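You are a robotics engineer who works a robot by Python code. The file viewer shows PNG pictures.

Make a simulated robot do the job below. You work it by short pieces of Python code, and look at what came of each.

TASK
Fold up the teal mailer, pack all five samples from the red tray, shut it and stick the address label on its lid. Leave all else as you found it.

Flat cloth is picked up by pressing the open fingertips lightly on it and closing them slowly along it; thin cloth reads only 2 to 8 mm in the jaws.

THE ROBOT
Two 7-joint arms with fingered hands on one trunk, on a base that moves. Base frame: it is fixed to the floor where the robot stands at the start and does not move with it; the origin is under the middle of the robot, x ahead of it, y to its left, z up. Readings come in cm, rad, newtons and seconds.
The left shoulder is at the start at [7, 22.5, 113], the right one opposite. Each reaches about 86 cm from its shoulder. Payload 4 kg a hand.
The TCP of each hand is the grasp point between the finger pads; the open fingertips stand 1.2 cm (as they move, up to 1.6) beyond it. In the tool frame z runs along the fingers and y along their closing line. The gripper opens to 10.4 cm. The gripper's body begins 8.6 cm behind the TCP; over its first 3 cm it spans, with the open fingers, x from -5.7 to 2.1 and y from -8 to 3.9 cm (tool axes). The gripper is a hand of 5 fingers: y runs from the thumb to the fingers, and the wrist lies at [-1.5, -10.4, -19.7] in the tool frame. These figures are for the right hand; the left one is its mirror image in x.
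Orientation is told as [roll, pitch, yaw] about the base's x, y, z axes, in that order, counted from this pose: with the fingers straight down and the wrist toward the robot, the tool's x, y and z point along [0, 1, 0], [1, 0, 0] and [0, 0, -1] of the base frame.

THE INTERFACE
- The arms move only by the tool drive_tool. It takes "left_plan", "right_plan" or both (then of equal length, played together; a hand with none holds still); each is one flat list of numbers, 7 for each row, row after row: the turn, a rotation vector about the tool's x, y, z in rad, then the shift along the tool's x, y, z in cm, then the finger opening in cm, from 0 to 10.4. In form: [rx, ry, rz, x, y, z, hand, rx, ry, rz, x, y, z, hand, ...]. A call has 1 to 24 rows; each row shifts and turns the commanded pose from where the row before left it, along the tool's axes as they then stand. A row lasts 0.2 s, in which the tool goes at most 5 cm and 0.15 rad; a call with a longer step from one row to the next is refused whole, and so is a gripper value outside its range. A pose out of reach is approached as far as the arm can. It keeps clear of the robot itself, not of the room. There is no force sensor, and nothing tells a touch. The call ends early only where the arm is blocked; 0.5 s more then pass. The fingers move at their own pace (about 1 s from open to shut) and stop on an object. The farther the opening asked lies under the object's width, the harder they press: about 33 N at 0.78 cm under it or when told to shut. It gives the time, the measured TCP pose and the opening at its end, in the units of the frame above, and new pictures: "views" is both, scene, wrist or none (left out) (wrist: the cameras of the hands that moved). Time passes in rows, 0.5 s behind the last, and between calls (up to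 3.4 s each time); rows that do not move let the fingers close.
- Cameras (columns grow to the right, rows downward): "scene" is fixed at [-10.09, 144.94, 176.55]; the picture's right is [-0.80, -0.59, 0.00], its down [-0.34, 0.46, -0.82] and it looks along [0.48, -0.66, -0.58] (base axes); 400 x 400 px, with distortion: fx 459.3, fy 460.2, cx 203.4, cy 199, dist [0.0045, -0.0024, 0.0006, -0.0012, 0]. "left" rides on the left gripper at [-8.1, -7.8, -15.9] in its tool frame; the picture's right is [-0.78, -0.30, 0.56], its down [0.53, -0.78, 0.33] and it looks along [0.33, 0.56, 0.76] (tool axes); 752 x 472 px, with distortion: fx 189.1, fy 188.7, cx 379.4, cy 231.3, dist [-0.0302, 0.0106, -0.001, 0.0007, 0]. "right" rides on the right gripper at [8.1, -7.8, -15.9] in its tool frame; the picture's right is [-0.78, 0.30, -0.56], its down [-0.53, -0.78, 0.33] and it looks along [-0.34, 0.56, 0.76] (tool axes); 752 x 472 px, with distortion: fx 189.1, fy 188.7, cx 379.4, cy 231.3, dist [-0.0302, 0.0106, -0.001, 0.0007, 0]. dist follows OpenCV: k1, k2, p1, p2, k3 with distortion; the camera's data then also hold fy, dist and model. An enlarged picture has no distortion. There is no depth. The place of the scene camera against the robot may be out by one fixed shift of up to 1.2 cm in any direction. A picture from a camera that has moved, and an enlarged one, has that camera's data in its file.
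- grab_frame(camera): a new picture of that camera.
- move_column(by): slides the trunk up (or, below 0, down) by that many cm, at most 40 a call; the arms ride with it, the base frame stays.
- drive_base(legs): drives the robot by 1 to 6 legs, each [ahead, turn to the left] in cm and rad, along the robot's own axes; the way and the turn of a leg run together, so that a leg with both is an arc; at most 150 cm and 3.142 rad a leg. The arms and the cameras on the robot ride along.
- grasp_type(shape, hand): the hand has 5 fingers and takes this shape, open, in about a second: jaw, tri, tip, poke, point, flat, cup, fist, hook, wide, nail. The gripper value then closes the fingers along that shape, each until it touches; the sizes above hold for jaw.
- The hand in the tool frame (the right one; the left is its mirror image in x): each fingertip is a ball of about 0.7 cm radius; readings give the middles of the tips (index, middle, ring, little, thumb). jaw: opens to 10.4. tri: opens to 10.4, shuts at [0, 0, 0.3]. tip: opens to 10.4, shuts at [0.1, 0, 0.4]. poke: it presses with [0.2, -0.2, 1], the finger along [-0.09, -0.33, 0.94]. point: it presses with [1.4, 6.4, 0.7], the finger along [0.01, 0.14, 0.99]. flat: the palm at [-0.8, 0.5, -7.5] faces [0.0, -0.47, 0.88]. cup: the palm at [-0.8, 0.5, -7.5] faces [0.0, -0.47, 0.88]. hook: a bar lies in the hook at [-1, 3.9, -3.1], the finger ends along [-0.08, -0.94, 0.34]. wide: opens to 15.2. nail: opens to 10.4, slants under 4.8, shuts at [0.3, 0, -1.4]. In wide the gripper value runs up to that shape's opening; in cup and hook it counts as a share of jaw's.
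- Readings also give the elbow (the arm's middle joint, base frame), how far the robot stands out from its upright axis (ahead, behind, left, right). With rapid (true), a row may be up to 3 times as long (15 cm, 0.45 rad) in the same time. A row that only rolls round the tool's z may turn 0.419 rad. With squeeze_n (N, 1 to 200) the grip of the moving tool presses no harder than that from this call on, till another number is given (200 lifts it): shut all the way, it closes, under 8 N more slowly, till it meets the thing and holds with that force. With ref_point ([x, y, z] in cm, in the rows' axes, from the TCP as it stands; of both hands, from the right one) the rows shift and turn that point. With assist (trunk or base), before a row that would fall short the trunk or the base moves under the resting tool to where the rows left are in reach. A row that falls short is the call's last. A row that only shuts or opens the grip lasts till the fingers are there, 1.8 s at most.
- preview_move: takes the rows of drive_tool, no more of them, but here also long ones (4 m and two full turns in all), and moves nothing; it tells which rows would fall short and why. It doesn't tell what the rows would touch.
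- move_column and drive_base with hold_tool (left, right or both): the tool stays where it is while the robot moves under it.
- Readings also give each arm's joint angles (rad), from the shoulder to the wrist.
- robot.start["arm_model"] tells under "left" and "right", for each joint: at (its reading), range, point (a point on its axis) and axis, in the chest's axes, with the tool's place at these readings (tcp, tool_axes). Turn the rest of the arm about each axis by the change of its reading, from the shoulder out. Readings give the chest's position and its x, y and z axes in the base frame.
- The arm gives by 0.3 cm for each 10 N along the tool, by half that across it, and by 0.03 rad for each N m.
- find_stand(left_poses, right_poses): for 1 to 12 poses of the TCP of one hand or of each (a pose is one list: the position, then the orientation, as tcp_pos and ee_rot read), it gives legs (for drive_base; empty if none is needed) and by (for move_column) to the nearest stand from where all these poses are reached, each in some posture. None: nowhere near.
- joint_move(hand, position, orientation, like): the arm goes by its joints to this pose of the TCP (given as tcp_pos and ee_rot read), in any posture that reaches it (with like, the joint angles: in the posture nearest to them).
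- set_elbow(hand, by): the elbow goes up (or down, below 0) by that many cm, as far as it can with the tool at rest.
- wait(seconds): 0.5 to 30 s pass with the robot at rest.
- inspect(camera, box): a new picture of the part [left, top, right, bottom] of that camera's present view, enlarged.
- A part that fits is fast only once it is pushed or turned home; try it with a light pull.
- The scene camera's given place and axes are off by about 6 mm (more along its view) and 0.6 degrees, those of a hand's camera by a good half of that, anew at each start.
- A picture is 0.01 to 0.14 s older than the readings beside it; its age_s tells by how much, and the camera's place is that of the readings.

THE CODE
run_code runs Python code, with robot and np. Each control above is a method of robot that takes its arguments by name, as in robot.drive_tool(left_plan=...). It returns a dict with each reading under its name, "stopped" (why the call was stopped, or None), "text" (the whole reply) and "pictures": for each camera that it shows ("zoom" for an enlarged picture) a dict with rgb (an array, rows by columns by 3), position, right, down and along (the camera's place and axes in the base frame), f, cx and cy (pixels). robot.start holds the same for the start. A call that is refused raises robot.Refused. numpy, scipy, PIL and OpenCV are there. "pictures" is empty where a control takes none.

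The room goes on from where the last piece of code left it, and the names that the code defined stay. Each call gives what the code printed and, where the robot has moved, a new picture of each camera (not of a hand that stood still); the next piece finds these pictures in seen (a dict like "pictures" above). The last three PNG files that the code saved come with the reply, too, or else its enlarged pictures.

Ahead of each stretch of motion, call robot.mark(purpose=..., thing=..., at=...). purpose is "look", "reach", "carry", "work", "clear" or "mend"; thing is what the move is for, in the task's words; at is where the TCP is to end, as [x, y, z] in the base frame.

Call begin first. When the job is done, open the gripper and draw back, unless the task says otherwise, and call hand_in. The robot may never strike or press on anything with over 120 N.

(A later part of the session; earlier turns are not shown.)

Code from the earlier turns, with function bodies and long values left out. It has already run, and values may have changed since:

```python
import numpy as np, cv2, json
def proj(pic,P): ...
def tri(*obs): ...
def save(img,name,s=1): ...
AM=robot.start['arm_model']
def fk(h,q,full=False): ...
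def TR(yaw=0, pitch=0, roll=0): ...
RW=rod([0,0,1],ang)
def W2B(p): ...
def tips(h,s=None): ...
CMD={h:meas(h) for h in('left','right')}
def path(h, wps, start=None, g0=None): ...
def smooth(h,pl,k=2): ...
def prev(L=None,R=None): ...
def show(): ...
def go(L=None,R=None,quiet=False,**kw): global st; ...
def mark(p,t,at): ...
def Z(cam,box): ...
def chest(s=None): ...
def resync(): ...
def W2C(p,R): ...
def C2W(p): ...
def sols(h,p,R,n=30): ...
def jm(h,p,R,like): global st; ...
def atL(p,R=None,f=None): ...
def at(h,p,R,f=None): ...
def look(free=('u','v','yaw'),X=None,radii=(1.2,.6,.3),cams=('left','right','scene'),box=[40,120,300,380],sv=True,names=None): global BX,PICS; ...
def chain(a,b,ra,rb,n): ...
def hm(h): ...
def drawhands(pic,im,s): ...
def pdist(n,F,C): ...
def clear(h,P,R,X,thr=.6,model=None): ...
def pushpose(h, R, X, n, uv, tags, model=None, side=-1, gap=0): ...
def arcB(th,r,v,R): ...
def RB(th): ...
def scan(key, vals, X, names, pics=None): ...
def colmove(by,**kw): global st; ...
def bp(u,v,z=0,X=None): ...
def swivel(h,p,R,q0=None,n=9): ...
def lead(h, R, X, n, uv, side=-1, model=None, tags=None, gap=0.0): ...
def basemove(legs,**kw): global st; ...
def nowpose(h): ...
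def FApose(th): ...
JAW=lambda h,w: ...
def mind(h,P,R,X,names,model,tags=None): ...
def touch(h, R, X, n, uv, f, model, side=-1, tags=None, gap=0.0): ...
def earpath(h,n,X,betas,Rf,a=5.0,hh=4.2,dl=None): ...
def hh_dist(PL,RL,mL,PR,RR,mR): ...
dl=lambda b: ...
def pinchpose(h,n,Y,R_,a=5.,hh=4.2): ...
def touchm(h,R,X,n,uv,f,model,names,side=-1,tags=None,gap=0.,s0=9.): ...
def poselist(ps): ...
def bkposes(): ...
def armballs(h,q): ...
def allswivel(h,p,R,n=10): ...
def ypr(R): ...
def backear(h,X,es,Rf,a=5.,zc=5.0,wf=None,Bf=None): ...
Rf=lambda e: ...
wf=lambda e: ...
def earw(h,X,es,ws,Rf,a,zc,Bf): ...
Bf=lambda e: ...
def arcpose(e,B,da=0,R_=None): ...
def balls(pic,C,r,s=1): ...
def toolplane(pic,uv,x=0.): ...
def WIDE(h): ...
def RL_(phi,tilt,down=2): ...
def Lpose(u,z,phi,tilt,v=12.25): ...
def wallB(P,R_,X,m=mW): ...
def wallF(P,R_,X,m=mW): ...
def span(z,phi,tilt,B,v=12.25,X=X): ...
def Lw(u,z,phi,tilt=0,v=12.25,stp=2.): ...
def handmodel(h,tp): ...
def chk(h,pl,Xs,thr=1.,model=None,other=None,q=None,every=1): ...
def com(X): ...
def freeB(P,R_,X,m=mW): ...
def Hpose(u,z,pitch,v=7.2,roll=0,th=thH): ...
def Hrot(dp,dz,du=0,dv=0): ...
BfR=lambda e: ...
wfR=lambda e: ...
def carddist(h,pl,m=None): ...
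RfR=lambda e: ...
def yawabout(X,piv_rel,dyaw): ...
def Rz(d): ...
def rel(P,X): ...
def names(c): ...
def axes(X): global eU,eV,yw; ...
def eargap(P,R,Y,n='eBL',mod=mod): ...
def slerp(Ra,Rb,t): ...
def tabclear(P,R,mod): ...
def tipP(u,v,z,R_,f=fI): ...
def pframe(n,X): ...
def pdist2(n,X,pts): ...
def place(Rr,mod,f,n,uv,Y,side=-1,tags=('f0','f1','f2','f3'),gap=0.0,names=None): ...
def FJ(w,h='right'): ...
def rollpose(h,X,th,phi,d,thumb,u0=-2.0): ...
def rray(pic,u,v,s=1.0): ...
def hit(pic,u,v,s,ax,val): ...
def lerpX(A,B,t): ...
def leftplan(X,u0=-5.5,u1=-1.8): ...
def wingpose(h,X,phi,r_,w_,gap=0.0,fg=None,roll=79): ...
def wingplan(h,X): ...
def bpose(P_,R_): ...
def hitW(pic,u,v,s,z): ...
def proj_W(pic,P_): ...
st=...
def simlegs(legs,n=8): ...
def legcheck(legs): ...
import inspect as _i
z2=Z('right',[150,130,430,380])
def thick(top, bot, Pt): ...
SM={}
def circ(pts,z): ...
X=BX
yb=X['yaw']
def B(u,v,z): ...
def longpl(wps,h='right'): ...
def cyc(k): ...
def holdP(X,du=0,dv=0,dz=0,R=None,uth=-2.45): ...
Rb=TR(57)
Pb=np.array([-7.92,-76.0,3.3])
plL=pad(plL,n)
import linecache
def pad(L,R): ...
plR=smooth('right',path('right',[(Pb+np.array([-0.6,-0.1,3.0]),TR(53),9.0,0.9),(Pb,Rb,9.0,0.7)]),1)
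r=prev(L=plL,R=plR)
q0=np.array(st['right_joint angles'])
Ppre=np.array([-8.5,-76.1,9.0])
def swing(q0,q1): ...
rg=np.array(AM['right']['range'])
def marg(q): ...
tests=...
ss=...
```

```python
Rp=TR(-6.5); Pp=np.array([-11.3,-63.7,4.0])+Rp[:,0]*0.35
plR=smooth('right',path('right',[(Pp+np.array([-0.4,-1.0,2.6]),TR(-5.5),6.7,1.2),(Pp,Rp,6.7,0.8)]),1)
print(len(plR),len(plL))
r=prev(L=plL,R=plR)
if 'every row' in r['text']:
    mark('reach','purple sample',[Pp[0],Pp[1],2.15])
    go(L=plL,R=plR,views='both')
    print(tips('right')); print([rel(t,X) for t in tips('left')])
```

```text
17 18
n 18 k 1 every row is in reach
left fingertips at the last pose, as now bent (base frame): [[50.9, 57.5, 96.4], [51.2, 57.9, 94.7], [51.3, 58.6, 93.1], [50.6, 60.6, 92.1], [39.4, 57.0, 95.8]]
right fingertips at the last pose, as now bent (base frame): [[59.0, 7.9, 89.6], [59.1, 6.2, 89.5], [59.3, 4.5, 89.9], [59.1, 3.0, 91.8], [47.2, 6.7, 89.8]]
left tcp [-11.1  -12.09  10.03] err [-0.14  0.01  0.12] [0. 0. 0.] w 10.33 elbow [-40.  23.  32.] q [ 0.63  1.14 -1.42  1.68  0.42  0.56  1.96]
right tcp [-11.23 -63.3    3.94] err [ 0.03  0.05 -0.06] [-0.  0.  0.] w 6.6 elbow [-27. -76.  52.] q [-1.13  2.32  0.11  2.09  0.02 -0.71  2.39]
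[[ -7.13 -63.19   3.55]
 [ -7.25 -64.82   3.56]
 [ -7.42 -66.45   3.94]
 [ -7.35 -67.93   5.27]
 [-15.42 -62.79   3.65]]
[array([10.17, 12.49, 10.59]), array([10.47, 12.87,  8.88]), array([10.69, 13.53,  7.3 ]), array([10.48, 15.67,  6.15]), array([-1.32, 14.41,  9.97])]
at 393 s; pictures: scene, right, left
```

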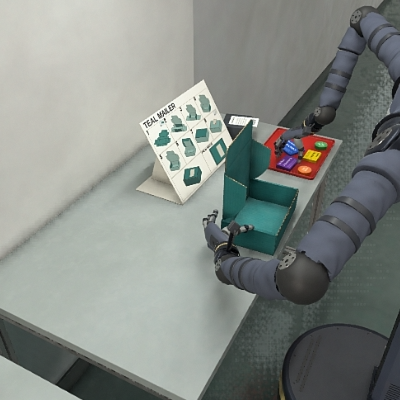

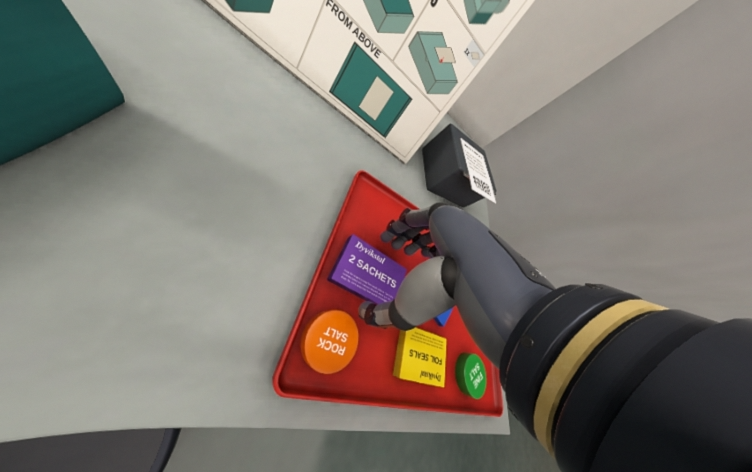

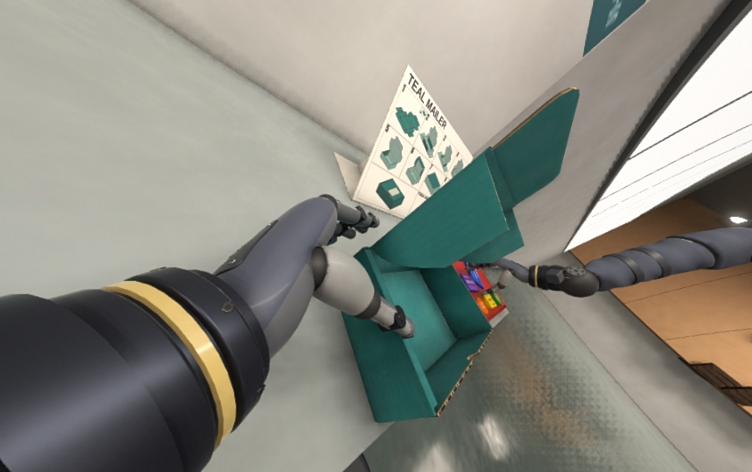

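```python
zz=Z('right',[270,190,470,390]); img=zz['rgb'].copy()
import cv2
def mk(pic,img,pts,col=(255,255,255)):
    for p in pts:
        u,v=proj(pic,W2B(p))[:2] if False else projW(pic,p)
        cv2.circle(img,(int(round(u)),int(round(v))),2,col,1)
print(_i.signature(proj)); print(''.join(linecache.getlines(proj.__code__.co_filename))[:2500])
```

```text
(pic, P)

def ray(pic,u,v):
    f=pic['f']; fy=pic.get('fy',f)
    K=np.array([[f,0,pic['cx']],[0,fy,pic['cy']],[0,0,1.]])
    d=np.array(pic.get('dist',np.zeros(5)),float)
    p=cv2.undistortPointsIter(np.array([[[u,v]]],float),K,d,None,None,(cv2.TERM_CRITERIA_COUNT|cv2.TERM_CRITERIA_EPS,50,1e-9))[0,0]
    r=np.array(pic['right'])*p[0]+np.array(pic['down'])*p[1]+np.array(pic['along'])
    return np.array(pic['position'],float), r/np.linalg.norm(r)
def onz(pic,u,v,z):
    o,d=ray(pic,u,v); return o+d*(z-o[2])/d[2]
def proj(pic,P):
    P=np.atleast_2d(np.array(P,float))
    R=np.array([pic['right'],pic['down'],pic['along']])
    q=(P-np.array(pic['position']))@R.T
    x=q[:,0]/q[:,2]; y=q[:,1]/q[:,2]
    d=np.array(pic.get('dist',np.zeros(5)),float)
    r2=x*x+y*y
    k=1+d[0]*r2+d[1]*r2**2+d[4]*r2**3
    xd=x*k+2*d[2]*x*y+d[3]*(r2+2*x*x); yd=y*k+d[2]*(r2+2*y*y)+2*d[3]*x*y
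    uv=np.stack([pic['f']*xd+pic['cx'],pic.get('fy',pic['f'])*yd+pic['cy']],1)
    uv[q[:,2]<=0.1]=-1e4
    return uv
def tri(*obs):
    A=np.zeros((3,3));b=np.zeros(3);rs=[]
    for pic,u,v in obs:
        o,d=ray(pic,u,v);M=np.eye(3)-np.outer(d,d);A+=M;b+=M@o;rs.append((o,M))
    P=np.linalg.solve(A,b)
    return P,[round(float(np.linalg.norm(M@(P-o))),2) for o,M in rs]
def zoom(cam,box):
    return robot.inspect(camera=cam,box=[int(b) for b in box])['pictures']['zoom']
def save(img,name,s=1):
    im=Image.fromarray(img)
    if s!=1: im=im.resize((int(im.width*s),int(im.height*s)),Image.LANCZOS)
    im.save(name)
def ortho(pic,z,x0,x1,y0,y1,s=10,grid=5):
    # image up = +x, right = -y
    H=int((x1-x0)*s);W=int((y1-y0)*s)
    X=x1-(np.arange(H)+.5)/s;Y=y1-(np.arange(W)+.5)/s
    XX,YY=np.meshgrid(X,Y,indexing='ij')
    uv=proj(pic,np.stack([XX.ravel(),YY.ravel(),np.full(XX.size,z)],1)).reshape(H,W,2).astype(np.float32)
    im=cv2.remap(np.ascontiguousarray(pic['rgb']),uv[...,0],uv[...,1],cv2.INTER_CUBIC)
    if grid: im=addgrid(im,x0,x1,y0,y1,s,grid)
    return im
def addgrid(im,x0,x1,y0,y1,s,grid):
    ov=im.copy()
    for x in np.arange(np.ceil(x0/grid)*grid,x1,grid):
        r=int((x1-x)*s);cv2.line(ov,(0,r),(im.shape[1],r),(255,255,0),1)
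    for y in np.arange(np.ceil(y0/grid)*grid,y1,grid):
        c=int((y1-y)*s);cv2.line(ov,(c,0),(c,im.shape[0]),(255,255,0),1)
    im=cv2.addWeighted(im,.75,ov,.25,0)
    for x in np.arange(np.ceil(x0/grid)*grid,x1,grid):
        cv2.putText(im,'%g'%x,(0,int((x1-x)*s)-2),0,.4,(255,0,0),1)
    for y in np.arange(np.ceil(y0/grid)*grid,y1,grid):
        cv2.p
at 393 s; pictures: 902_zoom.png
```

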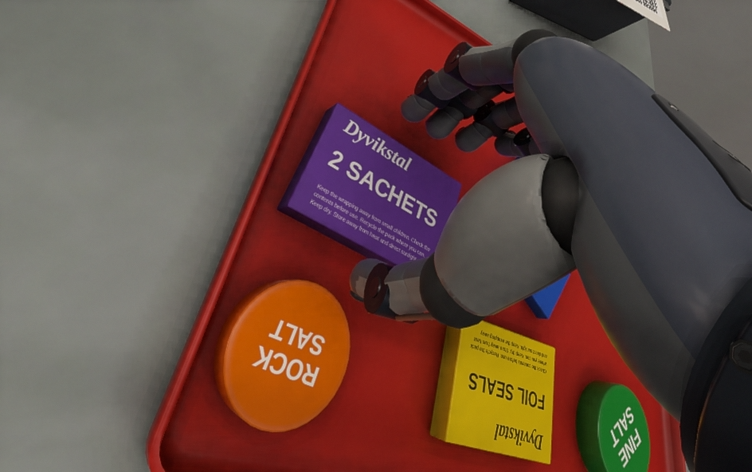

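```python
for a,b in (((338,104),(697,167)),((287,207),(571,233)),((555,348),(921,550)),((549,466),(845,670)),((445,441),(680,558)),((548,318),(932,522))):
    print(tri((zz,a[0],a[1]),(z2,b[0]/2,b[1]/2)))
print(proj(zz,tips('right')))
Pg=Pp.copy(); Pg[2]=1.9
m6=JAW('right',6)
def carry(Pg,Rg,a,b,zend,g,hb=None,zt=10.6):
    Rb_=TR(yb if hb is None else hb)
    rP=rel(Pg,X)
    return [(Pg+np.array([0,0,3.0]),Rg,g,1.5),
            (B((rP[0]-5.5)/2,(rP[1]-18)/2,zt-1),slerp(Rg,Rb_,0.6),g,4),
            (B(-5.5,-18,zt),Rb_,g,4),(B(-5.5,max(-8,b-4) if b<-2 else -7,zt),Rb_,g,3.5),(B(a-1.0,b,zt-0.3),Rb_,g,2.5),(B(a,b,7.5),Rb_,g,2),(B(a,b,zend+1.2),Rb_,g,2),(B(a,b,zend),Rb_,g,0.7)]
pl=[(Pg,Rp,6.7)]+path('right',carry(Pg,Rp,0,-4.6,1.8,4),start=(Pg,Rp),g0=4)
for p,R,g in pl: print(rel(p,X),clear('right',p,R,X,1.8,m6))
r=prev(R=pl)
```

```text
(array([ -8.1 , -59.8 ,   1.59]), [0.08, 0.08])
(array([-13.6 , -59.11,   1.56]), [0.09, 0.09])
(array([-15.58, -76.48,   1.52]), [0.1, 0.1])
(array([-20.8 , -76.52,   1.31]), [0.14, 0.14])
(array([-20.56, -69.46,   1.4 ]), [0.07, 0.07])
(array([-14.13, -76.35,   1.07]), [0.06, 0.06])
[[419.83 103.9 ]
 [444.13 119.65]
 [472.08 133.58]
 [511.23 137.53]
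 [375.3  273.55]]
[  2.   -37.39   1.9 ] table:f0 0.5
[  2.   -37.39   3.4 ] 
[  2.   -37.39   4.9 ] 
[  0.75 -34.16   6.47] 
[ -0.5  -30.93   8.03] 
[ -1.75 -27.7    9.6 ] 
[ -3.   -24.46   9.93] 
[ -4.25 -21.23  10.27] 
[ -5.5 -18.   10.6] 
[ -5.5  -14.67  10.6 ] 
[ -5.5  -11.33  10.6 ] oR:f1v1.5 sR:f1v1.5 iR:f1^1.6 wR:f1v1.0
[-5.5 -8.  10.6] wR:f2^1.4
[-4.   -6.87 10.5 ] F:th^1.5 wR:f3^0.8
[-2.5  -5.73 10.4 ] wR:f3^0.4
[-1.  -4.6 10.3] wR:f3^1.3
[-0.5 -4.6  8.9] wR:f3^1.2
[ 0.  -4.6  7.5] wR:f3^1.1
[ 0.  -4.6  6. ] wR:f3^1.2
[ 0.  -4.6  4.5] wR:f3^1.4
[ 0.  -4.6  3. ] base:f0^1.4 sR:f3v1.7 iR:f3v1.7 table:f0 1.6
[ 0.  -4.6  2.4] base:f0^0.8 sR:f3v1.6 iR:f3v1.6 table:f0 1.0
[ 0.  -4.6  1.8] base:f0^0.2 B:f1^1.8 sR:f3v1.6 iR:f3v1.6 table:f0 0.4
n 22 k 1 right hand would fall short: row 1, 9, 10, 11, 12, 13, 14, 15, 16, 17, 18, 19, 20, 21, 22 (row 1: joint 1 at its end (1 is at the shoulder); short by 1.1 cm and 0.0 rad; another posture of the arm reaches the last pose; with assist the robot looks for a place from which the rows are in reach)
right fingertips at the last pose, as now bent (base frame): [[48.3, 40.1, 87.2], [48.7, 38.4, 87.2], [49.0, 36.9, 87.6], [49.5, 35.4, 88.9], [40.3, 37.8, 87.3]]
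at 393 s; pictures: scene
```

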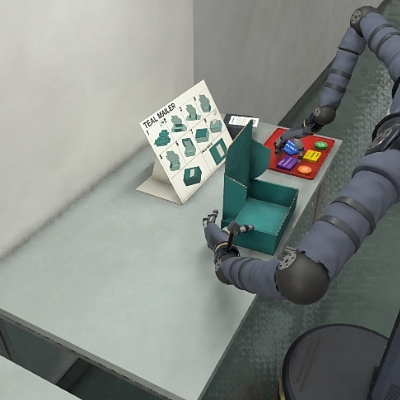

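```python
mark('reach','purple sample',Pg)
st=robot.set_elbow(hand='right',by=-26); print(st['stopped'],st['text'][:300]); show()
r=prev(R=pl)
```

```text
None time_s: 393.6
left_tcp_pos: [45.42, 57.78, 95.94]
left_ee_rot: [-1.379, 0.003, 0.071]
left_gripper_width: 10.33
left_shape: jaw
left_fingertips: [[-0.67, 5.64, 0.42], [1.08, 5.89, 0.34], [2.76, 6.03, -0.03], [4.29, 5.53, -1.87], [0.04, -6.0, 0.22]]
left_joint angles: [0.63, 1.141, -1.415, 1.688, 0.4
left tcp [-10.85 -12.02  10.02] err [0.11 0.08 0.11] [0. 0. 0.] w 10.33 elbow [-40.  23.  32.] q [ 0.63  1.14 -1.42  1.69  0.42  0.56  1.96]
right tcp [-11.21 -63.27   3.94] err [ 0.05  0.08 -0.06] [-0.  0.  0.] w 6.6 elbow [-30. -78.  50.] q [-1.15  2.21  0.2   2.09  0.09 -0.71  2.22]
n 22 k 1 right hand would fall short: row 1, 9, 10, 11, 12, 13, 14, 15, 16, 17, 18, 19, 20, 21, 22 (row 1: joint 1 at its end (1 is at the shoulder); short by 1.1 cm and 0.0 rad; another posture of the arm reaches the last pose; with assist the robot looks for a place from which the rows are in reach)
right fingertips at the last pose, as now bent (base frame): [[48.3, 40.1, 87.2], [48.7, 38.4, 87.2], [49.0, 36.9, 87.6], [49.5, 35.4, 88.9], [40.3, 37.8, 87.3]]
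at 394 s; pictures: scene
```

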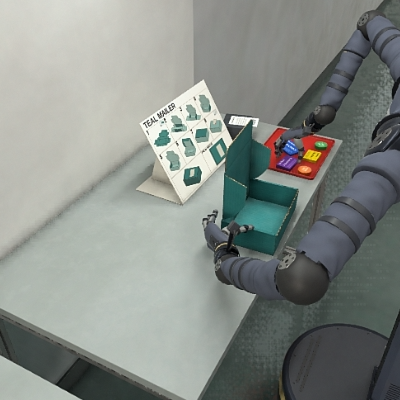

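```python
q0=np.array(st['right_joint angles'])
def swing2(q0,q1,mod,n=21):
    out=[];low=[]
    c_,A=chest()
    for t in np.linspace(0,1,n):
        r=fk('right',q0+(q1-q0)*t,True); p=C2W(r[0]); Rw=RW.T@A.T@r[1]
        out.append(p); low.append(((p+mod[0]@Rw.T)[:,2]-mod[1]).min())
    return np.array(out),np.array(low)
m66=JAW('right',6.6)
for z in (4.0,6.0):
    ss=[q for q in sols('right',np.array([Pp[0],Pp[1],z]),Rp,80) if q[5]<0 and q[1]<1.6 and q[2]<0.3]
    ss.sort(key=lambda q:q[0])
    for q in ss[::4]:
        sw,low=swing2(q0,q,m66)
        print(z,q.round(2),'elb',C2W(fk('right',q,True)[2][3]).round(0),'mid',sw[[3,10,17]].round(1).tolist(),'low',low.min().round(1),low[[0,1,2,-3,-2,-1]].round(1))
```

```text
4.0 [-0.18  0.55  0.07  2.09  0.38 -1.27  0.34] elb [-51. -69.  16.] mid [[-10.0, -70.4, 7.2], [-13.2, -78.5, 8.3], [-13.6, -70.9, 4.1]] low 2.5 [2.7 3.8 4.7 2.5 2.5 2.7]
4.0 [-0.14  0.35  0.19  2.09  0.32 -1.34  0.13] elb [-51. -63.  13.] mid [[-9.6, -70.8, 7.7], [-13.1, -79.9, 9.2], [-13.8, -71.6, 4.2]] low 2.5 [2.7 3.9 5.  2.6 2.5 2.7]
4.0 [-0.1   0.18  0.29  2.09  0.26 -1.39 -0.05] elb [-50. -58.  12.] mid [[-9.1, -71.1, 8.3], [-12.9, -81.2, 10.2], [-13.9, -72.4, 4.4]] low 2.5 [2.7 4.1 5.3 2.7 2.5 2.7]
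4.0 [ 0.07  1.19 -0.57  2.09  0.43 -0.98  1.05] elb [-46. -82.  31.] mid [[-10.9, -70.2, 6.7], [-13.7, -77.1, 7.6], [-13.2, -69.9, 4.3]] low 2.7 [2.7 3.7 4.5 2.8 2.7 2.7]
4.0 [ 0.77  1.34 -1.4   2.09  0.38 -0.88  1.35] elb [-42. -83.  37.] mid [[-11.3, -72.7, 7.7], [-16.0, -80.2, 8.2], [-13.9, -70.0, 3.9]] low 2.4 [2.7 4.  5.2 2.4 2.5 2.7]
4.0 [ 1.52  1.29 -2.25  2.09  0.31 -0.81  1.61] elb [-38. -83.  42.] mid [[-12.3, -75.5, 8.6], [-19.1, -80.9, 6.3], [-14.3, -66.7, 2.3]] low 0.7 [2.7 4.4 5.9 1.2 1.9 2.7]
6.0 [-0.16  0.73 -0.01  2.14  0.44 -1.26  0.51] elb [-50. -74.  19.] mid [[-10.2, -70.0, 7.1], [-13.0, -77.2, 8.7], [-13.2, -70.1, 5.8]] low 2.7 [2.7 3.8 4.7 4.4 4.4 4.7]
6.0 [-0.15  0.54  0.1   2.14  0.39 -1.34  0.32] elb [-51. -69.  16.] mid [[-9.9, -70.3, 7.5], [-12.9, -78.3, 9.2], [-13.4, -70.7, 5.8]] low 2.7 [2.7 3.9 4.9 4.3 4.4 4.7]
6.0 [-0.08  0.22  0.29  2.14  0.28 -1.45 -0.02] elb [-49. -59.  12.] mid [[-9.1, -71.0, 8.4], [-12.7, -80.7, 10.9], [-13.7, -72.1, 6.0]] low 2.7 [2.7 4.1 5.4 4.4 4.4 4.7]
6.0 [-0.03  1.14 -0.38  2.14  0.48 -1.05  0.95] elb [-47. -82.  30.] mid [[-10.7, -69.7, 6.8], [-13.2, -76.1, 8.4], [-13.0, -69.5, 6.0]] low 2.7 [2.7 3.7 4.5 4.6 4.6 4.7]
6.0 [ 0.23  1.29 -0.73  2.14  0.47 -0.97  1.14] elb [-44. -83.  34.] mid [[-10.9, -70.4, 7.1], [-13.8, -77.1, 8.7], [-13.2, -69.7, 6.0]] low 2.7 [2.7 3.8 4.7 4.6 4.6 4.7]
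6.0 [ 0.61  1.36 -1.17  2.14  0.45 -0.92  1.27] elb [-43. -84.  37.] mid [[-11.1, -71.8, 7.6], [-15.0, -79.0, 9.1], [-13.6, -69.9, 5.8]] low 2.7 [2.7 4.  5.1 4.4 4.5 4.7]
6.0 [ 1.25  1.36 -1.88  2.14  0.41 -0.86  1.43] elb [-40. -84.  41.] mid [[-11.7, -74.2, 8.6], [-17.5, -81.0, 8.6], [-14.0, -68.7, 4.9]] low 2.7 [2.7 4.3 5.8 3.7 4.1 4.7]
at 394 s; pictures: none, as the robot has not moved
```

```python
mark('reach','purple sample',Pg)
jm('right',[Pp[0],Pp[1],5.5],Rp,[-0.08,1.05,-0.3,2.13,0.48,-1.1,0.85])
print(tips('right'))
pl=[(Pg+np.array([0,0,1.5]),Rp,6.7),(Pg,Rp,6.7)]+path('right',carry(Pg,Rp,0,-4.6,1.8,4),start=(Pg,Rp),g0=4)
r=prev(R=pl)
```

```text
jm None 396.5
left tcp [-10.88 -12.07  10.02] err [0.08 0.03 0.11] [0. 0. 0.] w 10.33 elbow [-39.  22.  32.] q [ 0.65  1.14 -1.45  1.68  0.44  0.57  1.93]
right tcp [-11.32 -63.28   5.52] err [-0.06  0.08  0.02] [-0.  0.  0.] w 6.6 elbow [-48. -80.  27.] q [-0.09  1.04 -0.28  2.12  0.47 -1.09  0.84]
[[ -7.22 -63.17   5.13]
 [ -7.34 -64.8    5.13]
 [ -7.51 -66.43   5.51]
 [ -7.44 -67.91   6.83]
 [-15.5  -62.76   5.23]]
n 23 k 1 every row is in reach
right fingertips at the last pose, as now bent (base frame): [[48.3, 40.1, 87.3], [48.7, 38.5, 87.3], [49.0, 36.9, 87.7], [49.5, 35.5, 89.0], [40.3, 37.8, 87.4]]
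at 396 s; pictures: scene, right
```

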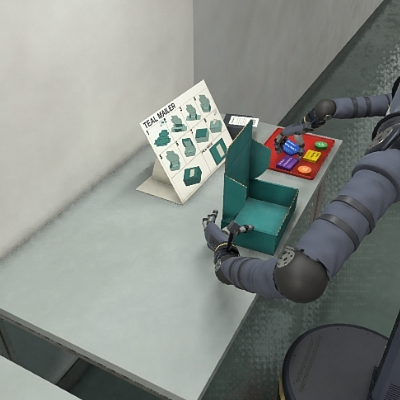

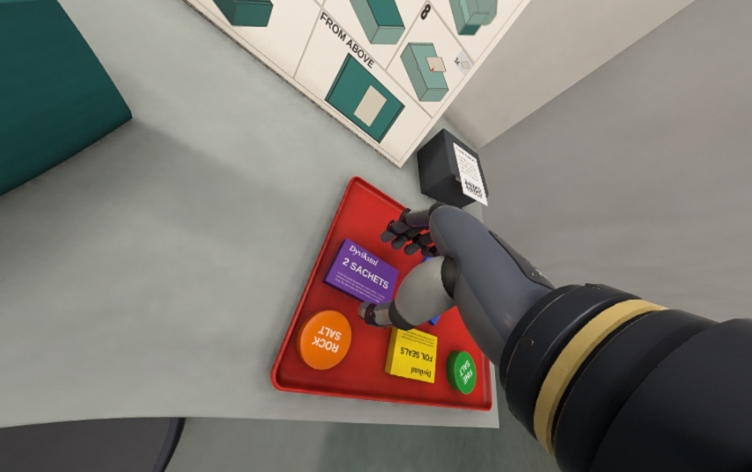

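```python
Pg=np.array([Pp[0]+0.03,Pp[1]-0.1,1.85])
mark('reach','purple sample',Pg)
pl=path('right',[(Pg+np.array([0,0,1.2]),Rp,6.7,1.4),(Pg,Rp,6.7,0.6)])+[(Pg,Rp,6.7),(Pg,Rp,4.5),(Pg,Rp,4.5)]
go(R=pl,squeeze_n=9,views='wrist'); print(tips('right'))
```

```text
left tcp [-10.87 -12.07  10.02] err [0.09 0.03 0.11] [-0.  0.  0.] w 10.33 elbow [-39.  22.  32.] q [ 0.65  1.14 -1.45  1.68  0.44  0.57  1.93]
right tcp [-11.23 -63.43   1.75] err [ 0.    0.02 -0.1 ] [-0.  0. -0.] w 5.13 elbow [-49. -79.  25.] q [-0.11  0.99 -0.32  2.04  0.4  -1.02  0.83]
[[ -7.92 -63.27   1.3 ]
 [ -8.08 -64.91   1.4 ]
 [ -8.28 -66.46   1.78]
 [ -8.77 -68.     2.88]
 [-14.64 -63.04   1.45]]
at 399 s; pictures: scene, right
```

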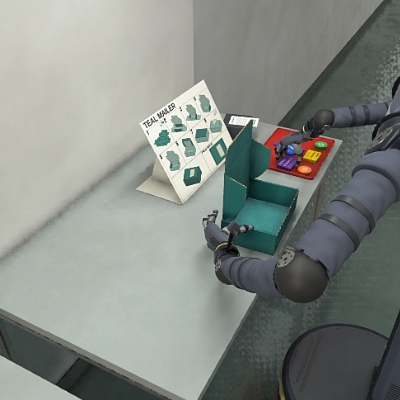

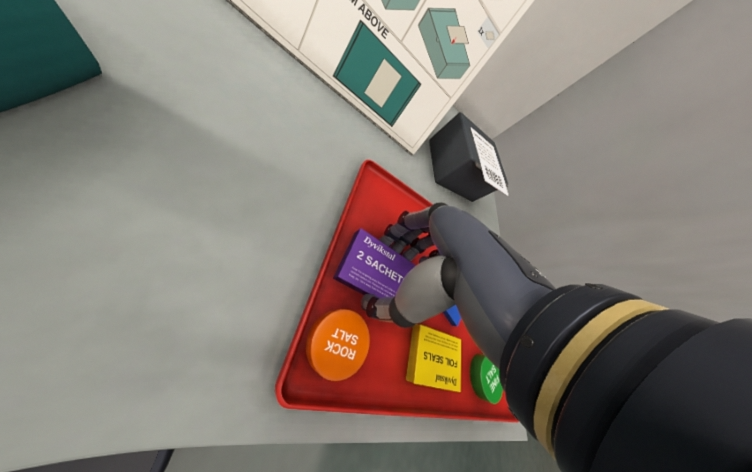

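```python
def carry(Pg,Rg,a,b,zend,g,hb=None,zt=11.0,uo=-6.5):
    Rb_=TR(yb if hb is None else hb)
    rP=rel(Pg,X); bb=max(b,-3.8)
    w=[(Pg+np.array([0,0,3.0]),slerp(Rg,Rb_,0.04),g,1.5),
       (B((rP[0]+uo)/2,(rP[1]-18)/2-1,zt-1.2),slerp(Rg,Rb_,0.6),g,4),
       (B(uo,-18,zt),Rb_,g,4),(B(uo,-6.5,zt),Rb_,g,3.5)]
    if b<-2: w+=[(B(-4,-4.0,zt),Rb_,g,2.2)]
    w+=[(B(a-0.8,bb,zt-0.4),Rb_,g,2.5),(B(a,bb,7.5),Rb_,g,2),(B(a,b,zend+1.2),Rb_,g,2),(B(a,b,zend),Rb_,g,0.6)]
    return w
m5=JAW('right',5.3)
pl=smooth('right',path('right',carry(Pg,Rp,0,-4.6,1.78,4.5)),1)
for p,R,g in pl: 
    c=clear('right',p,R,X,1.7,m5)
    if c: print(rel(p,X),c)
r=prev(R=pl)
if 'every row' in r['text']:
    mark('carry','purple sample',pl[-1][0])
    go(R=pl,views='both'); print([rel(t,X) for t in tips('right')])
```

```text
[ 0.   -4.07  5.99] wR:f3^1.7
[ 0.   -4.33  4.49] wR:f3^1.6
[ 0.   -4.53  3.21] base:f0^1.7
[ 0.   -4.6   2.38] base:f0^0.8 sR:f3v1.6 iR:f3v1.6 table:f0 1.0
[ 0.   -4.6   1.78] base:f0^0.2 sR:f3v1.6 iR:f3v1.6 table:f0 0.4
n 23 k 1 right hand would fall short: row 8 (row 8: joint 4 at its end (1 is at the shoulder); short by 3.4 cm and 0.017 rad; another posture of the arm reaches the last pose; with assist the robot looks for a place from which the rows are in reach)
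right fingertips at the last pose, as now bent (base frame): [[47.5, 39.9, 87.3], [47.9, 38.3, 87.3], [48.2, 36.7, 87.7], [48.3, 35.1, 88.9], [41.1, 38.0, 87.4]]
at 399 s; pictures: scene
```

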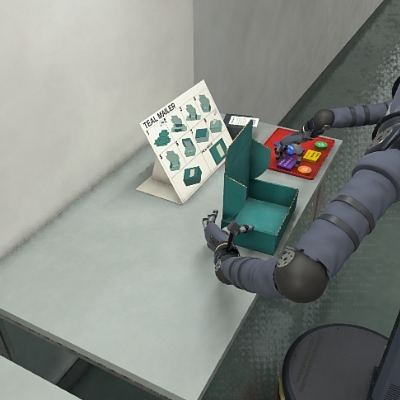

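```python
def carry(Pg,Rg,a,b,zend,g,hb=None,zt=10.6,uo=-5.9,pit=0):
    Rb_=TR(yb if hb is None else hb); Rm=TR(yb+12,pit) 
    rP=rel(Pg,X); bb=max(b,-3.8)
    w=[(Pg+np.array([0,0,3.0]),slerp(Rg,Rb_,0.04),g,1.5),
       (B((rP[0]-2)/2,min((rP[1]-21)/2,-26),zt-2.5),slerp(Rg,Rm,0.6),g,4),
       (B(-2.5,-21,zt-0.6),slerp(Rg,Rm,0.9),g,4),(B(uo,-14.5,zt),Rm,g,3.6),(B(uo,-6.5,zt),slerp(Rm,Rb_,0.5),g,3.5)]
    if b<-2: w+=[(B(-3.8,-4.0,zt),Rb_,g,2.2)]
    w+=[(B(a-0.8,bb,zt-0.3),Rb_,g,2.5),(B(a,bb,7.5),Rb_,g,2),(B(a,b,zend+1.2),Rb_,g,2),(B(a,b,zend),Rb_,g,0.6)]
    return w
pl=smooth('right',path('right',carry(Pg,Rp,0,-4.6,1.78,4.5)),1)
sh=np.array([-49,-52,44.])
for p,R,g in pl: 
    c=clear('right',p,R,X,1.9,m5)
    print(rel(p,X),round(np.linalg.norm(p+R@np.array([-1.5,-10.4,-19.7])-sh),1),c)
r=prev(R=pl)
```

```text
[  2.03 -37.49   3.35] 36.4 
[  1.86 -36.81   4.75] 35.3 
[  1.36 -34.75   5.93] 33.7 
[  0.69 -32.     7.02] 32.1 
[ -0.03 -29.25   7.99] 30.5 
[ -0.82 -26.5    8.73] 29.1 
[ -1.66 -23.75   9.37] 27.8 
[ -2.57 -21.15   9.89] 26.8 
[ -3.63 -18.83  10.2 ] 25.8 
[ -4.77 -16.67  10.4 ] 25.1 
[ -5.62 -14.38  10.55] 24.8 oR:f0v1.6 sR:f0v1.6 iR:f0^1.9
[ -5.9  -11.83  10.6 ] 25.3 F:thv1.8 oR:f1v1.5 sR:f1v1.5 iR:f1^1.7 wR:f1v1.3
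[-5.9  -9.17 10.6 ] 26.5 F:thv1.8 sR:f2v1.9 iR:f2v1.9 wR:f2^1.5
[-5.64 -6.85 10.6 ] 27.9 F:thv1.8
[-4.85 -5.25 10.6 ] 29.6 F:thv1.6
[-3.69 -4.29 10.56] 31.1 F:th^1.8
[-2.3  -3.9  10.45] 32.4 
[-1.07 -3.83  9.99] 33.5 
[-0.4 -3.8  8.9] 34.5 
[-0.1  -3.87  7.47] 35.3 wR:f3^1.9
[ 0.   -4.07  5.99] 36.0 wR:f3^1.7
[ 0.   -4.33  4.49] 36.6 wR:f3^1.6
[ 0.   -4.53  3.21] 37.3 base:f0^1.7 sR:f3v1.8 iR:f3v1.8 wR:f3^1.8 table:f0 1.8
[ 0.   -4.6   2.38] 37.7 base:f0^0.8 sR:f3v1.6 iR:f3v1.6 table:f0 1.0
[ 0.   -4.6   1.78] 38.0 base:f0^0.2 sR:f3v1.6 iR:f3v1.6 table:f0 0.4
n 25 k 2 every row is in reach
right fingertips at the last pose, as now bent (base frame): [[47.4, 39.9, 87.3], [47.9, 38.3, 87.3], [48.2, 36.7, 87.7], [48.3, 35.1, 88.9], [41.1, 38.0, 87.4]]
at 399 s; pictures: scene
```

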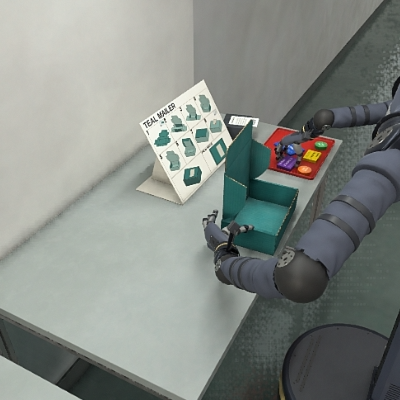

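```python
def fit24(pl,n=24):
    # resample evenly in index if too long
    if len(pl)<=n: return pl
    full=[(CMD['right'][0],CMD['right'][1],pl[0][2])]+pl; out=[]
    for t in np.linspace(0,len(pl),n+1)[1:]:
        i=min(int(np.floor(t)),len(pl)-1); f=t-i
        a,b=full[i],full[i+1]; out.append((a[0]+(b[0]-a[0])*f,slerp(a[1],b[1],f),a[2]+(b[2]-a[2])*f))
    return out
pl=fit24(pl)
r=prev(R=pl)
if 'every row' in r['text']:
    mark('carry','purple sample',pl[-1][0])
    go(R=pl,views='both'); print([rel(t,X) for t in tips('right')])
```

```text
n 24 k 1 every row is in reach
right fingertips at the last pose, as now bent (base frame): [[47.5, 39.9, 87.3], [47.9, 38.3, 87.3], [48.2, 36.7, 87.7], [48.3, 35.1, 88.9], [41.1, 38.0, 87.4]]
left tcp [-10.88 -12.05  10.01] err [0.08 0.05 0.1 ] [0.   0.   0.01] w 10.33 elbow [-39.  23.  32.] q [ 0.65  1.14 -1.45  1.68  0.44  0.57  1.93]
right tcp [-14.77 -30.63   1.72] err [ 0.08  0.06 -0.06] [-0.    0.    0.01] w 5.07 elbow [-40. -59.  13.] q [ 0.24  0.26 -0.97  2.01 -0.17 -1.54  0.95]
[array([ 3.35, -3.98,  1.28]), array([ 3.39, -5.63,  1.38]), array([ 3.38, -7.19,  1.75]), array([ 3.  , -8.8 ,  2.89]), array([-3.34, -4.57,  1.41])]
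at 404 s; pictures: scene, right
```

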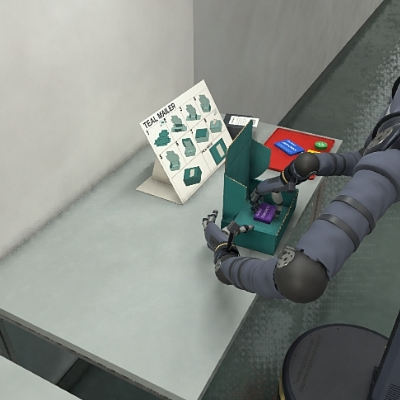

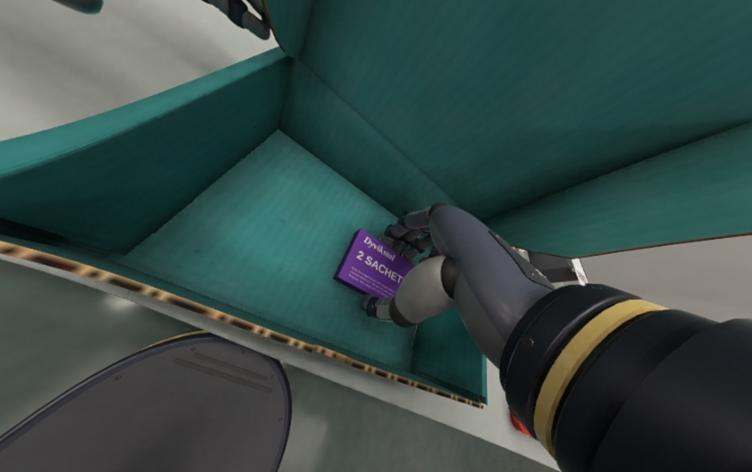

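```python
def retreat(a,b,g,zt=10.8,uo=-6.0,hb=None):
    Rb_=TR(yb if hb is None else hb); Rm=TR(yb+12); bb=max(b,-3.8)
    w=[(B(a,bb,6.5),Rb_,g,2.5),(B(a-0.8,bb,zt-0.4),Rb_,g,2.5)]
    if b<-2: w+=[(B(-3.8,-4.0,zt),Rb_,g,3.2)]
    w+=[(B(uo,-6.5,zt),slerp(Rm,Rb_,0.5),g,3.5),(B(uo,-14.5,zt),Rm,g,4.1)]
    return w
P0,R0_=CMD['right']
mark('clear','purple sample',B(-3.8,-4,10.8))
go(R=[(P0,R0_,6.3),(P0,R0_,6.3)],quiet=True)
w=retreat(0,-4.6,6.3)+[(B(-2.0,-22,10.8),TR(yb+18),6.8,4.3),(Pb+np.array([-1.0,3.5,4.0]),TR(52),9.0,4.5),(Pb,Rb,9.0,1.8)]
pl=smooth('right',path('right',w),1); print(len(pl)); pl=fit24(pl)
m65=JAW('right',6.4)
for p,R,g in pl[:13]: 
    c=clear('right',p,R,X,1.6,m65)
    print(rel(p,X),round(np.linalg.norm(p+R@np.array([-1.5,-10.4,-19.7])-sh),1),c)
r=prev(R=pl)
if 'every row' in r['text']:
    mark('reach','blue sample',[Pb[0],Pb[1],1.7])
    go(R=pl,views='both'); print(tips('right'))
```

```text
20
[-0.   -4.2   4.14] 36.9 
[-0.1 -3.9  6.4] 35.8 
[-0.4  -3.8   8.45] 34.7 
[-1.45 -3.85 10.01] 33.2 
[-3.6  -4.58 10.7 ] 30.9 
[-5.45 -6.88 10.8 ] 28.0 
[ -6.  -10.5  10.8] 25.7 wR:f1^1.2
[ -5.5  -14.44  10.8 ] 24.7 
[ -4.   -18.25  10.8 ] 25.4 
[ -2.25 -22.09  10.65] 27.3 
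[ -1.02 -26.11  10.22] 29.8 
[ -0.03 -30.21   9.63] 32.8 
[  0.95 -34.32   9.05] 36.4 
n 20 k 1 every row is in reach
right fingertips at the last pose, as now bent (base frame): [[59.5, -1.2, 88.8], [61.1, -1.8, 88.8], [62.6, -2.4, 89.2], [64.1, -2.9, 90.4], [56.9, -8.6, 88.9]]
left tcp [-10.88 -12.06  10.02] err [0.08 0.04 0.11] [0.   0.   0.01] w 10.33 elbow [-39.  22.  32.] q [ 0.65  1.14 -1.45  1.68  0.44  0.56  1.93]
right tcp [ -7.75 -75.97   3.37] err [0.17 0.03 0.07] [0.01 0.   0.  ] w 9.01 elbow [-42. -81.  30.] q [ 0.29  1.1  -0.39  1.27  1.79 -1.14 -1.3 ]
[[ -5.36 -71.24   3.03]
 [ -3.95 -72.18   3.03]
 [ -2.48 -72.98   3.36]
 [ -1.29 -73.95   5.07]
 [-10.66 -80.41   3.04]]
at 410 s; pictures: scene, right
```

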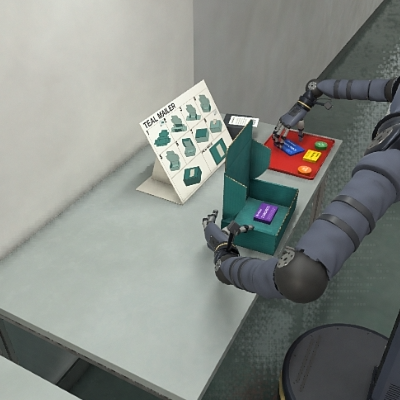

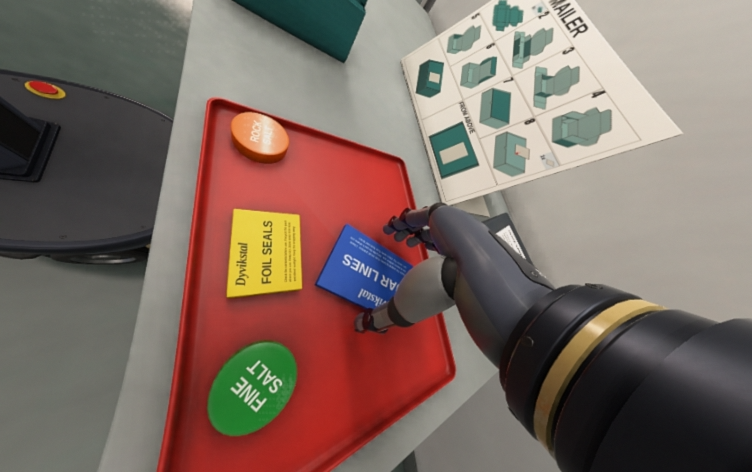

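```python
z3=Z('right',[200,170,440,450]); save(z3['rgb'],'z3.png',2)
print(proj(z3,SM['blue'])*2, proj(z3,SM['yellow'])*2)
```

```text
[[1065.21  321.31]
 [1023.11  511.29]
 [ 745.65  375.82]
 [ 844.53  174.48]] [[686.91 148.87]
 [698.13 388.93]
 [439.96 426.14]
 [465.85 126.54]]
at 410 s; pictures: z3.png
```

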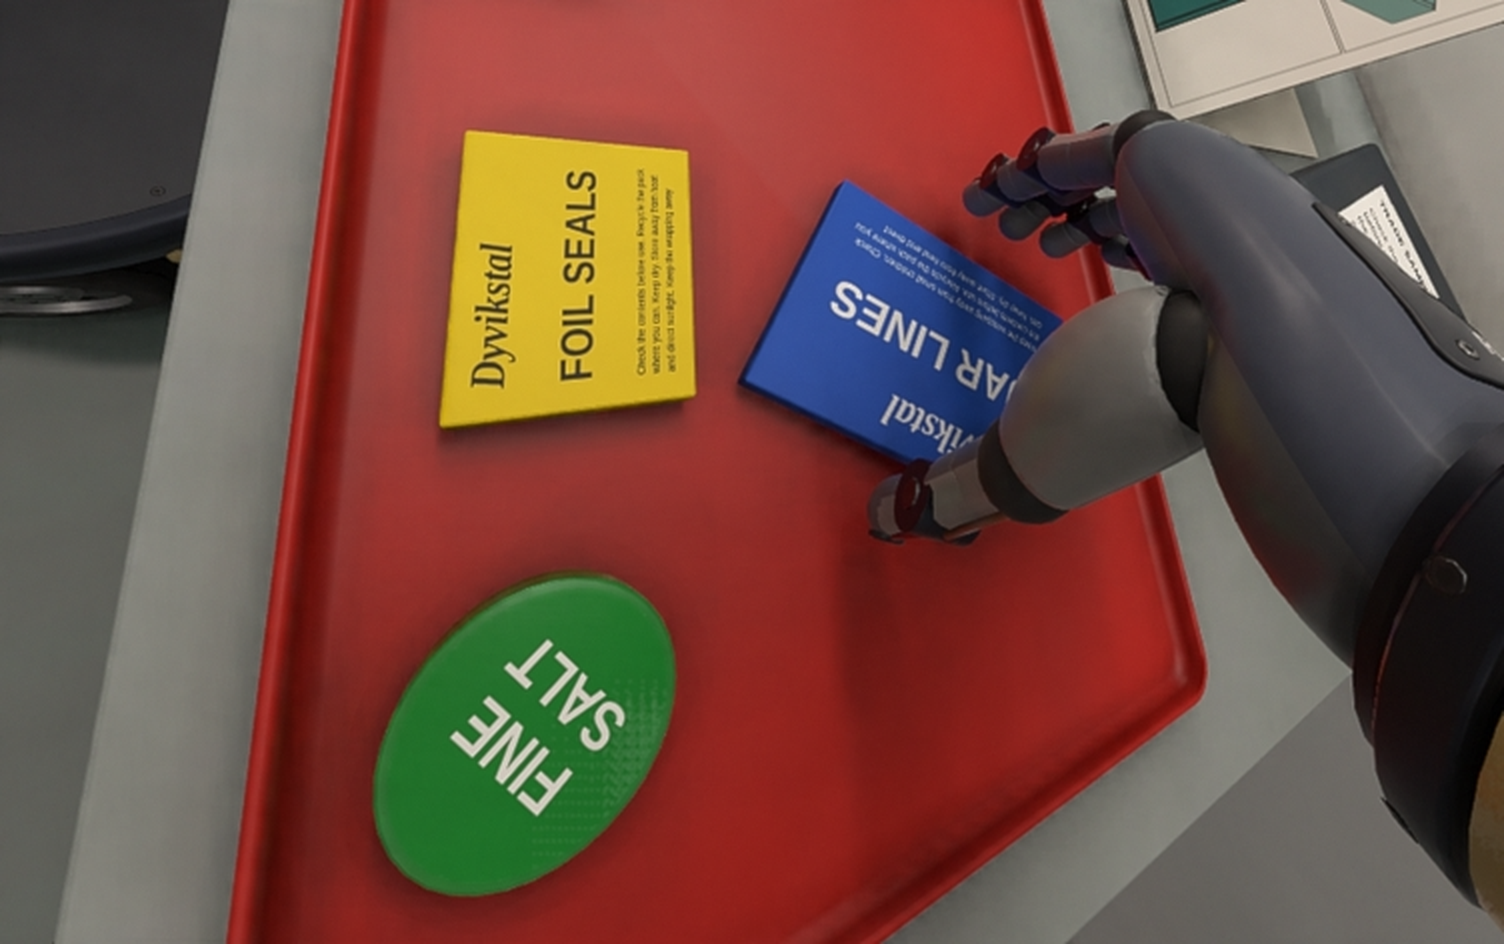

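```python
Pg=np.array([-7.98,-76.08,1.45])
mark('reach','blue sample',Pg)
pl=path('right',[(Pg+np.array([0,0,0.7]),Rb,8.4,0.7),(Pg,Rb,8.3,0.35)])+[(Pg,Rb,8.3)]
go(R=pl); print(tips('right'))
```

```text
left tcp [-10.9  -12.03  10.02] err [0.06 0.07 0.11] [0.   0.   0.01] w 10.33 elbow [-39.  22.  32.] q [ 0.65  1.14 -1.45  1.68  0.44  0.57  1.93]
right tcp [ -7.86 -75.9    1.59] err [0.12 0.18 0.14] [ 0.01 -0.01 -0.  ] w 8.46 elbow [-42. -80.  29.] q [ 0.29  1.07 -0.39  1.23  1.78 -1.13 -1.33]
[[ -5.68 -71.42   1.24]
 [ -4.32 -72.35   1.29]
 [ -2.84 -73.32   1.67]
 [ -1.69 -74.11   3.14]
 [-10.56 -80.02   1.27]]
at 411 s; pictures: scene, right
```

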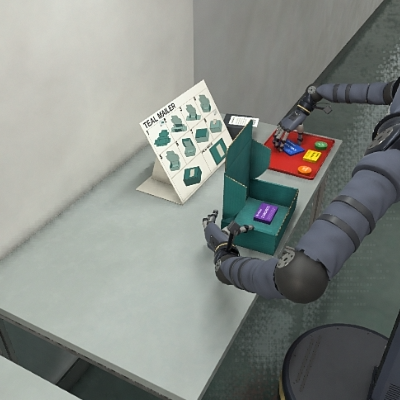

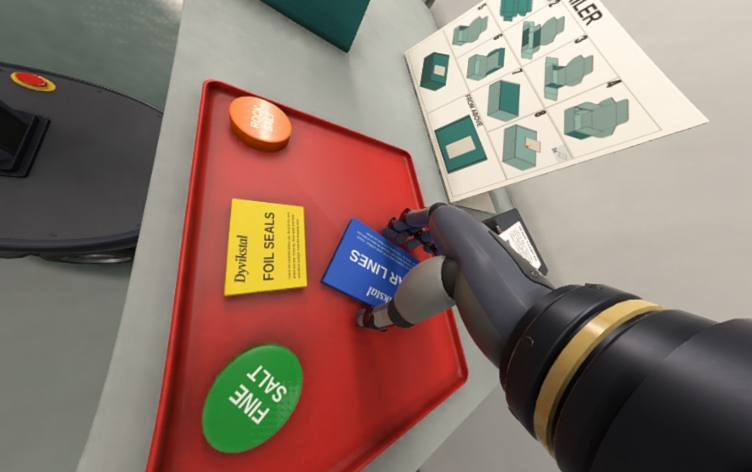

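```python
go(R=[(Pg,Rb,6.6)]*4,squeeze_n=9); print(tips('right'))
```

```text
left tcp [-11.01 -12.05  10.02] err [-0.05  0.06  0.11] [0.   0.01 0.  ] w 10.33 elbow [-39.  22.  32.] q [ 0.65  1.14 -1.45  1.68  0.44  0.57  1.93]
right tcp [ -7.88 -75.9    1.63] err [0.1  0.18 0.18] [ 0. -0.  0.] w 7.13 elbow [-42. -80.  29.] q [ 0.29  1.07 -0.39  1.23  1.78 -1.13 -1.33]
[[ -6.12 -72.09   1.15]
 [ -4.64 -72.91   1.24]
 [ -3.32 -74.     1.71]
 [ -2.11 -74.87   2.89]
 [-10.12 -79.51   1.3 ]]
at 413 s; pictures: scene, right
```

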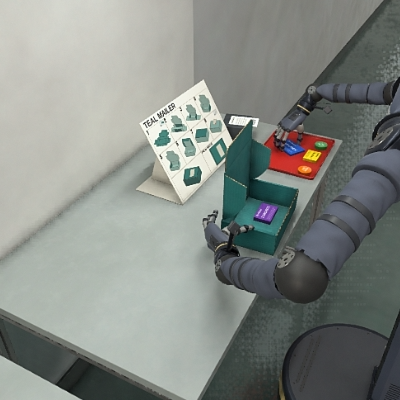

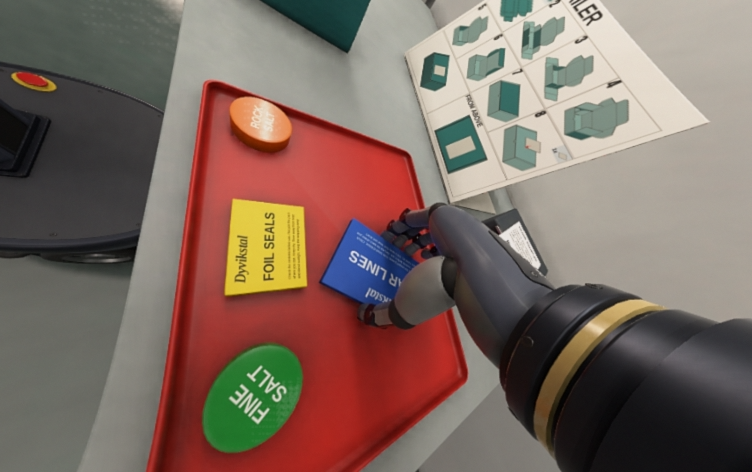

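```python
mark('carry','blue sample',B(0,4.9,1.5))
pl=path('right',[(Pg+np.array([0,0,0.9]),Rb,6.6,0.45),(Pg+np.array([0,0,3.0]),Rb,6.6,1.1)])
go(R=pl,views='wrist'); print(tips('right'))
z4=Z('right',[280,170,480,370]); save(z4['rgb'],'z4.png',1.5)
```

```text
left tcp [-10.97 -12.07  10.02] err [-0.02  0.03  0.11] [0.   0.01 0.  ] w 10.33 elbow [-39.  22.  32.] q [ 0.65  1.14 -1.45  1.68  0.44  0.57  1.93]
right tcp [ -7.82 -76.18   4.25] err [ 0.16 -0.1  -0.2 ] [ 0. -0. -0.] w 7.06 elbow [-42. -81.  30.] q [ 0.28  1.12 -0.37  1.29  1.79 -1.15 -1.28]
[[ -6.06 -72.37   3.77]
 [ -4.66 -73.3    3.87]
 [ -3.28 -74.3    4.31]
 [ -2.11 -75.37   5.5 ]
 [-10.29 -79.78   3.89]]
at 414 s; pictures: scene, right, z4.png
```

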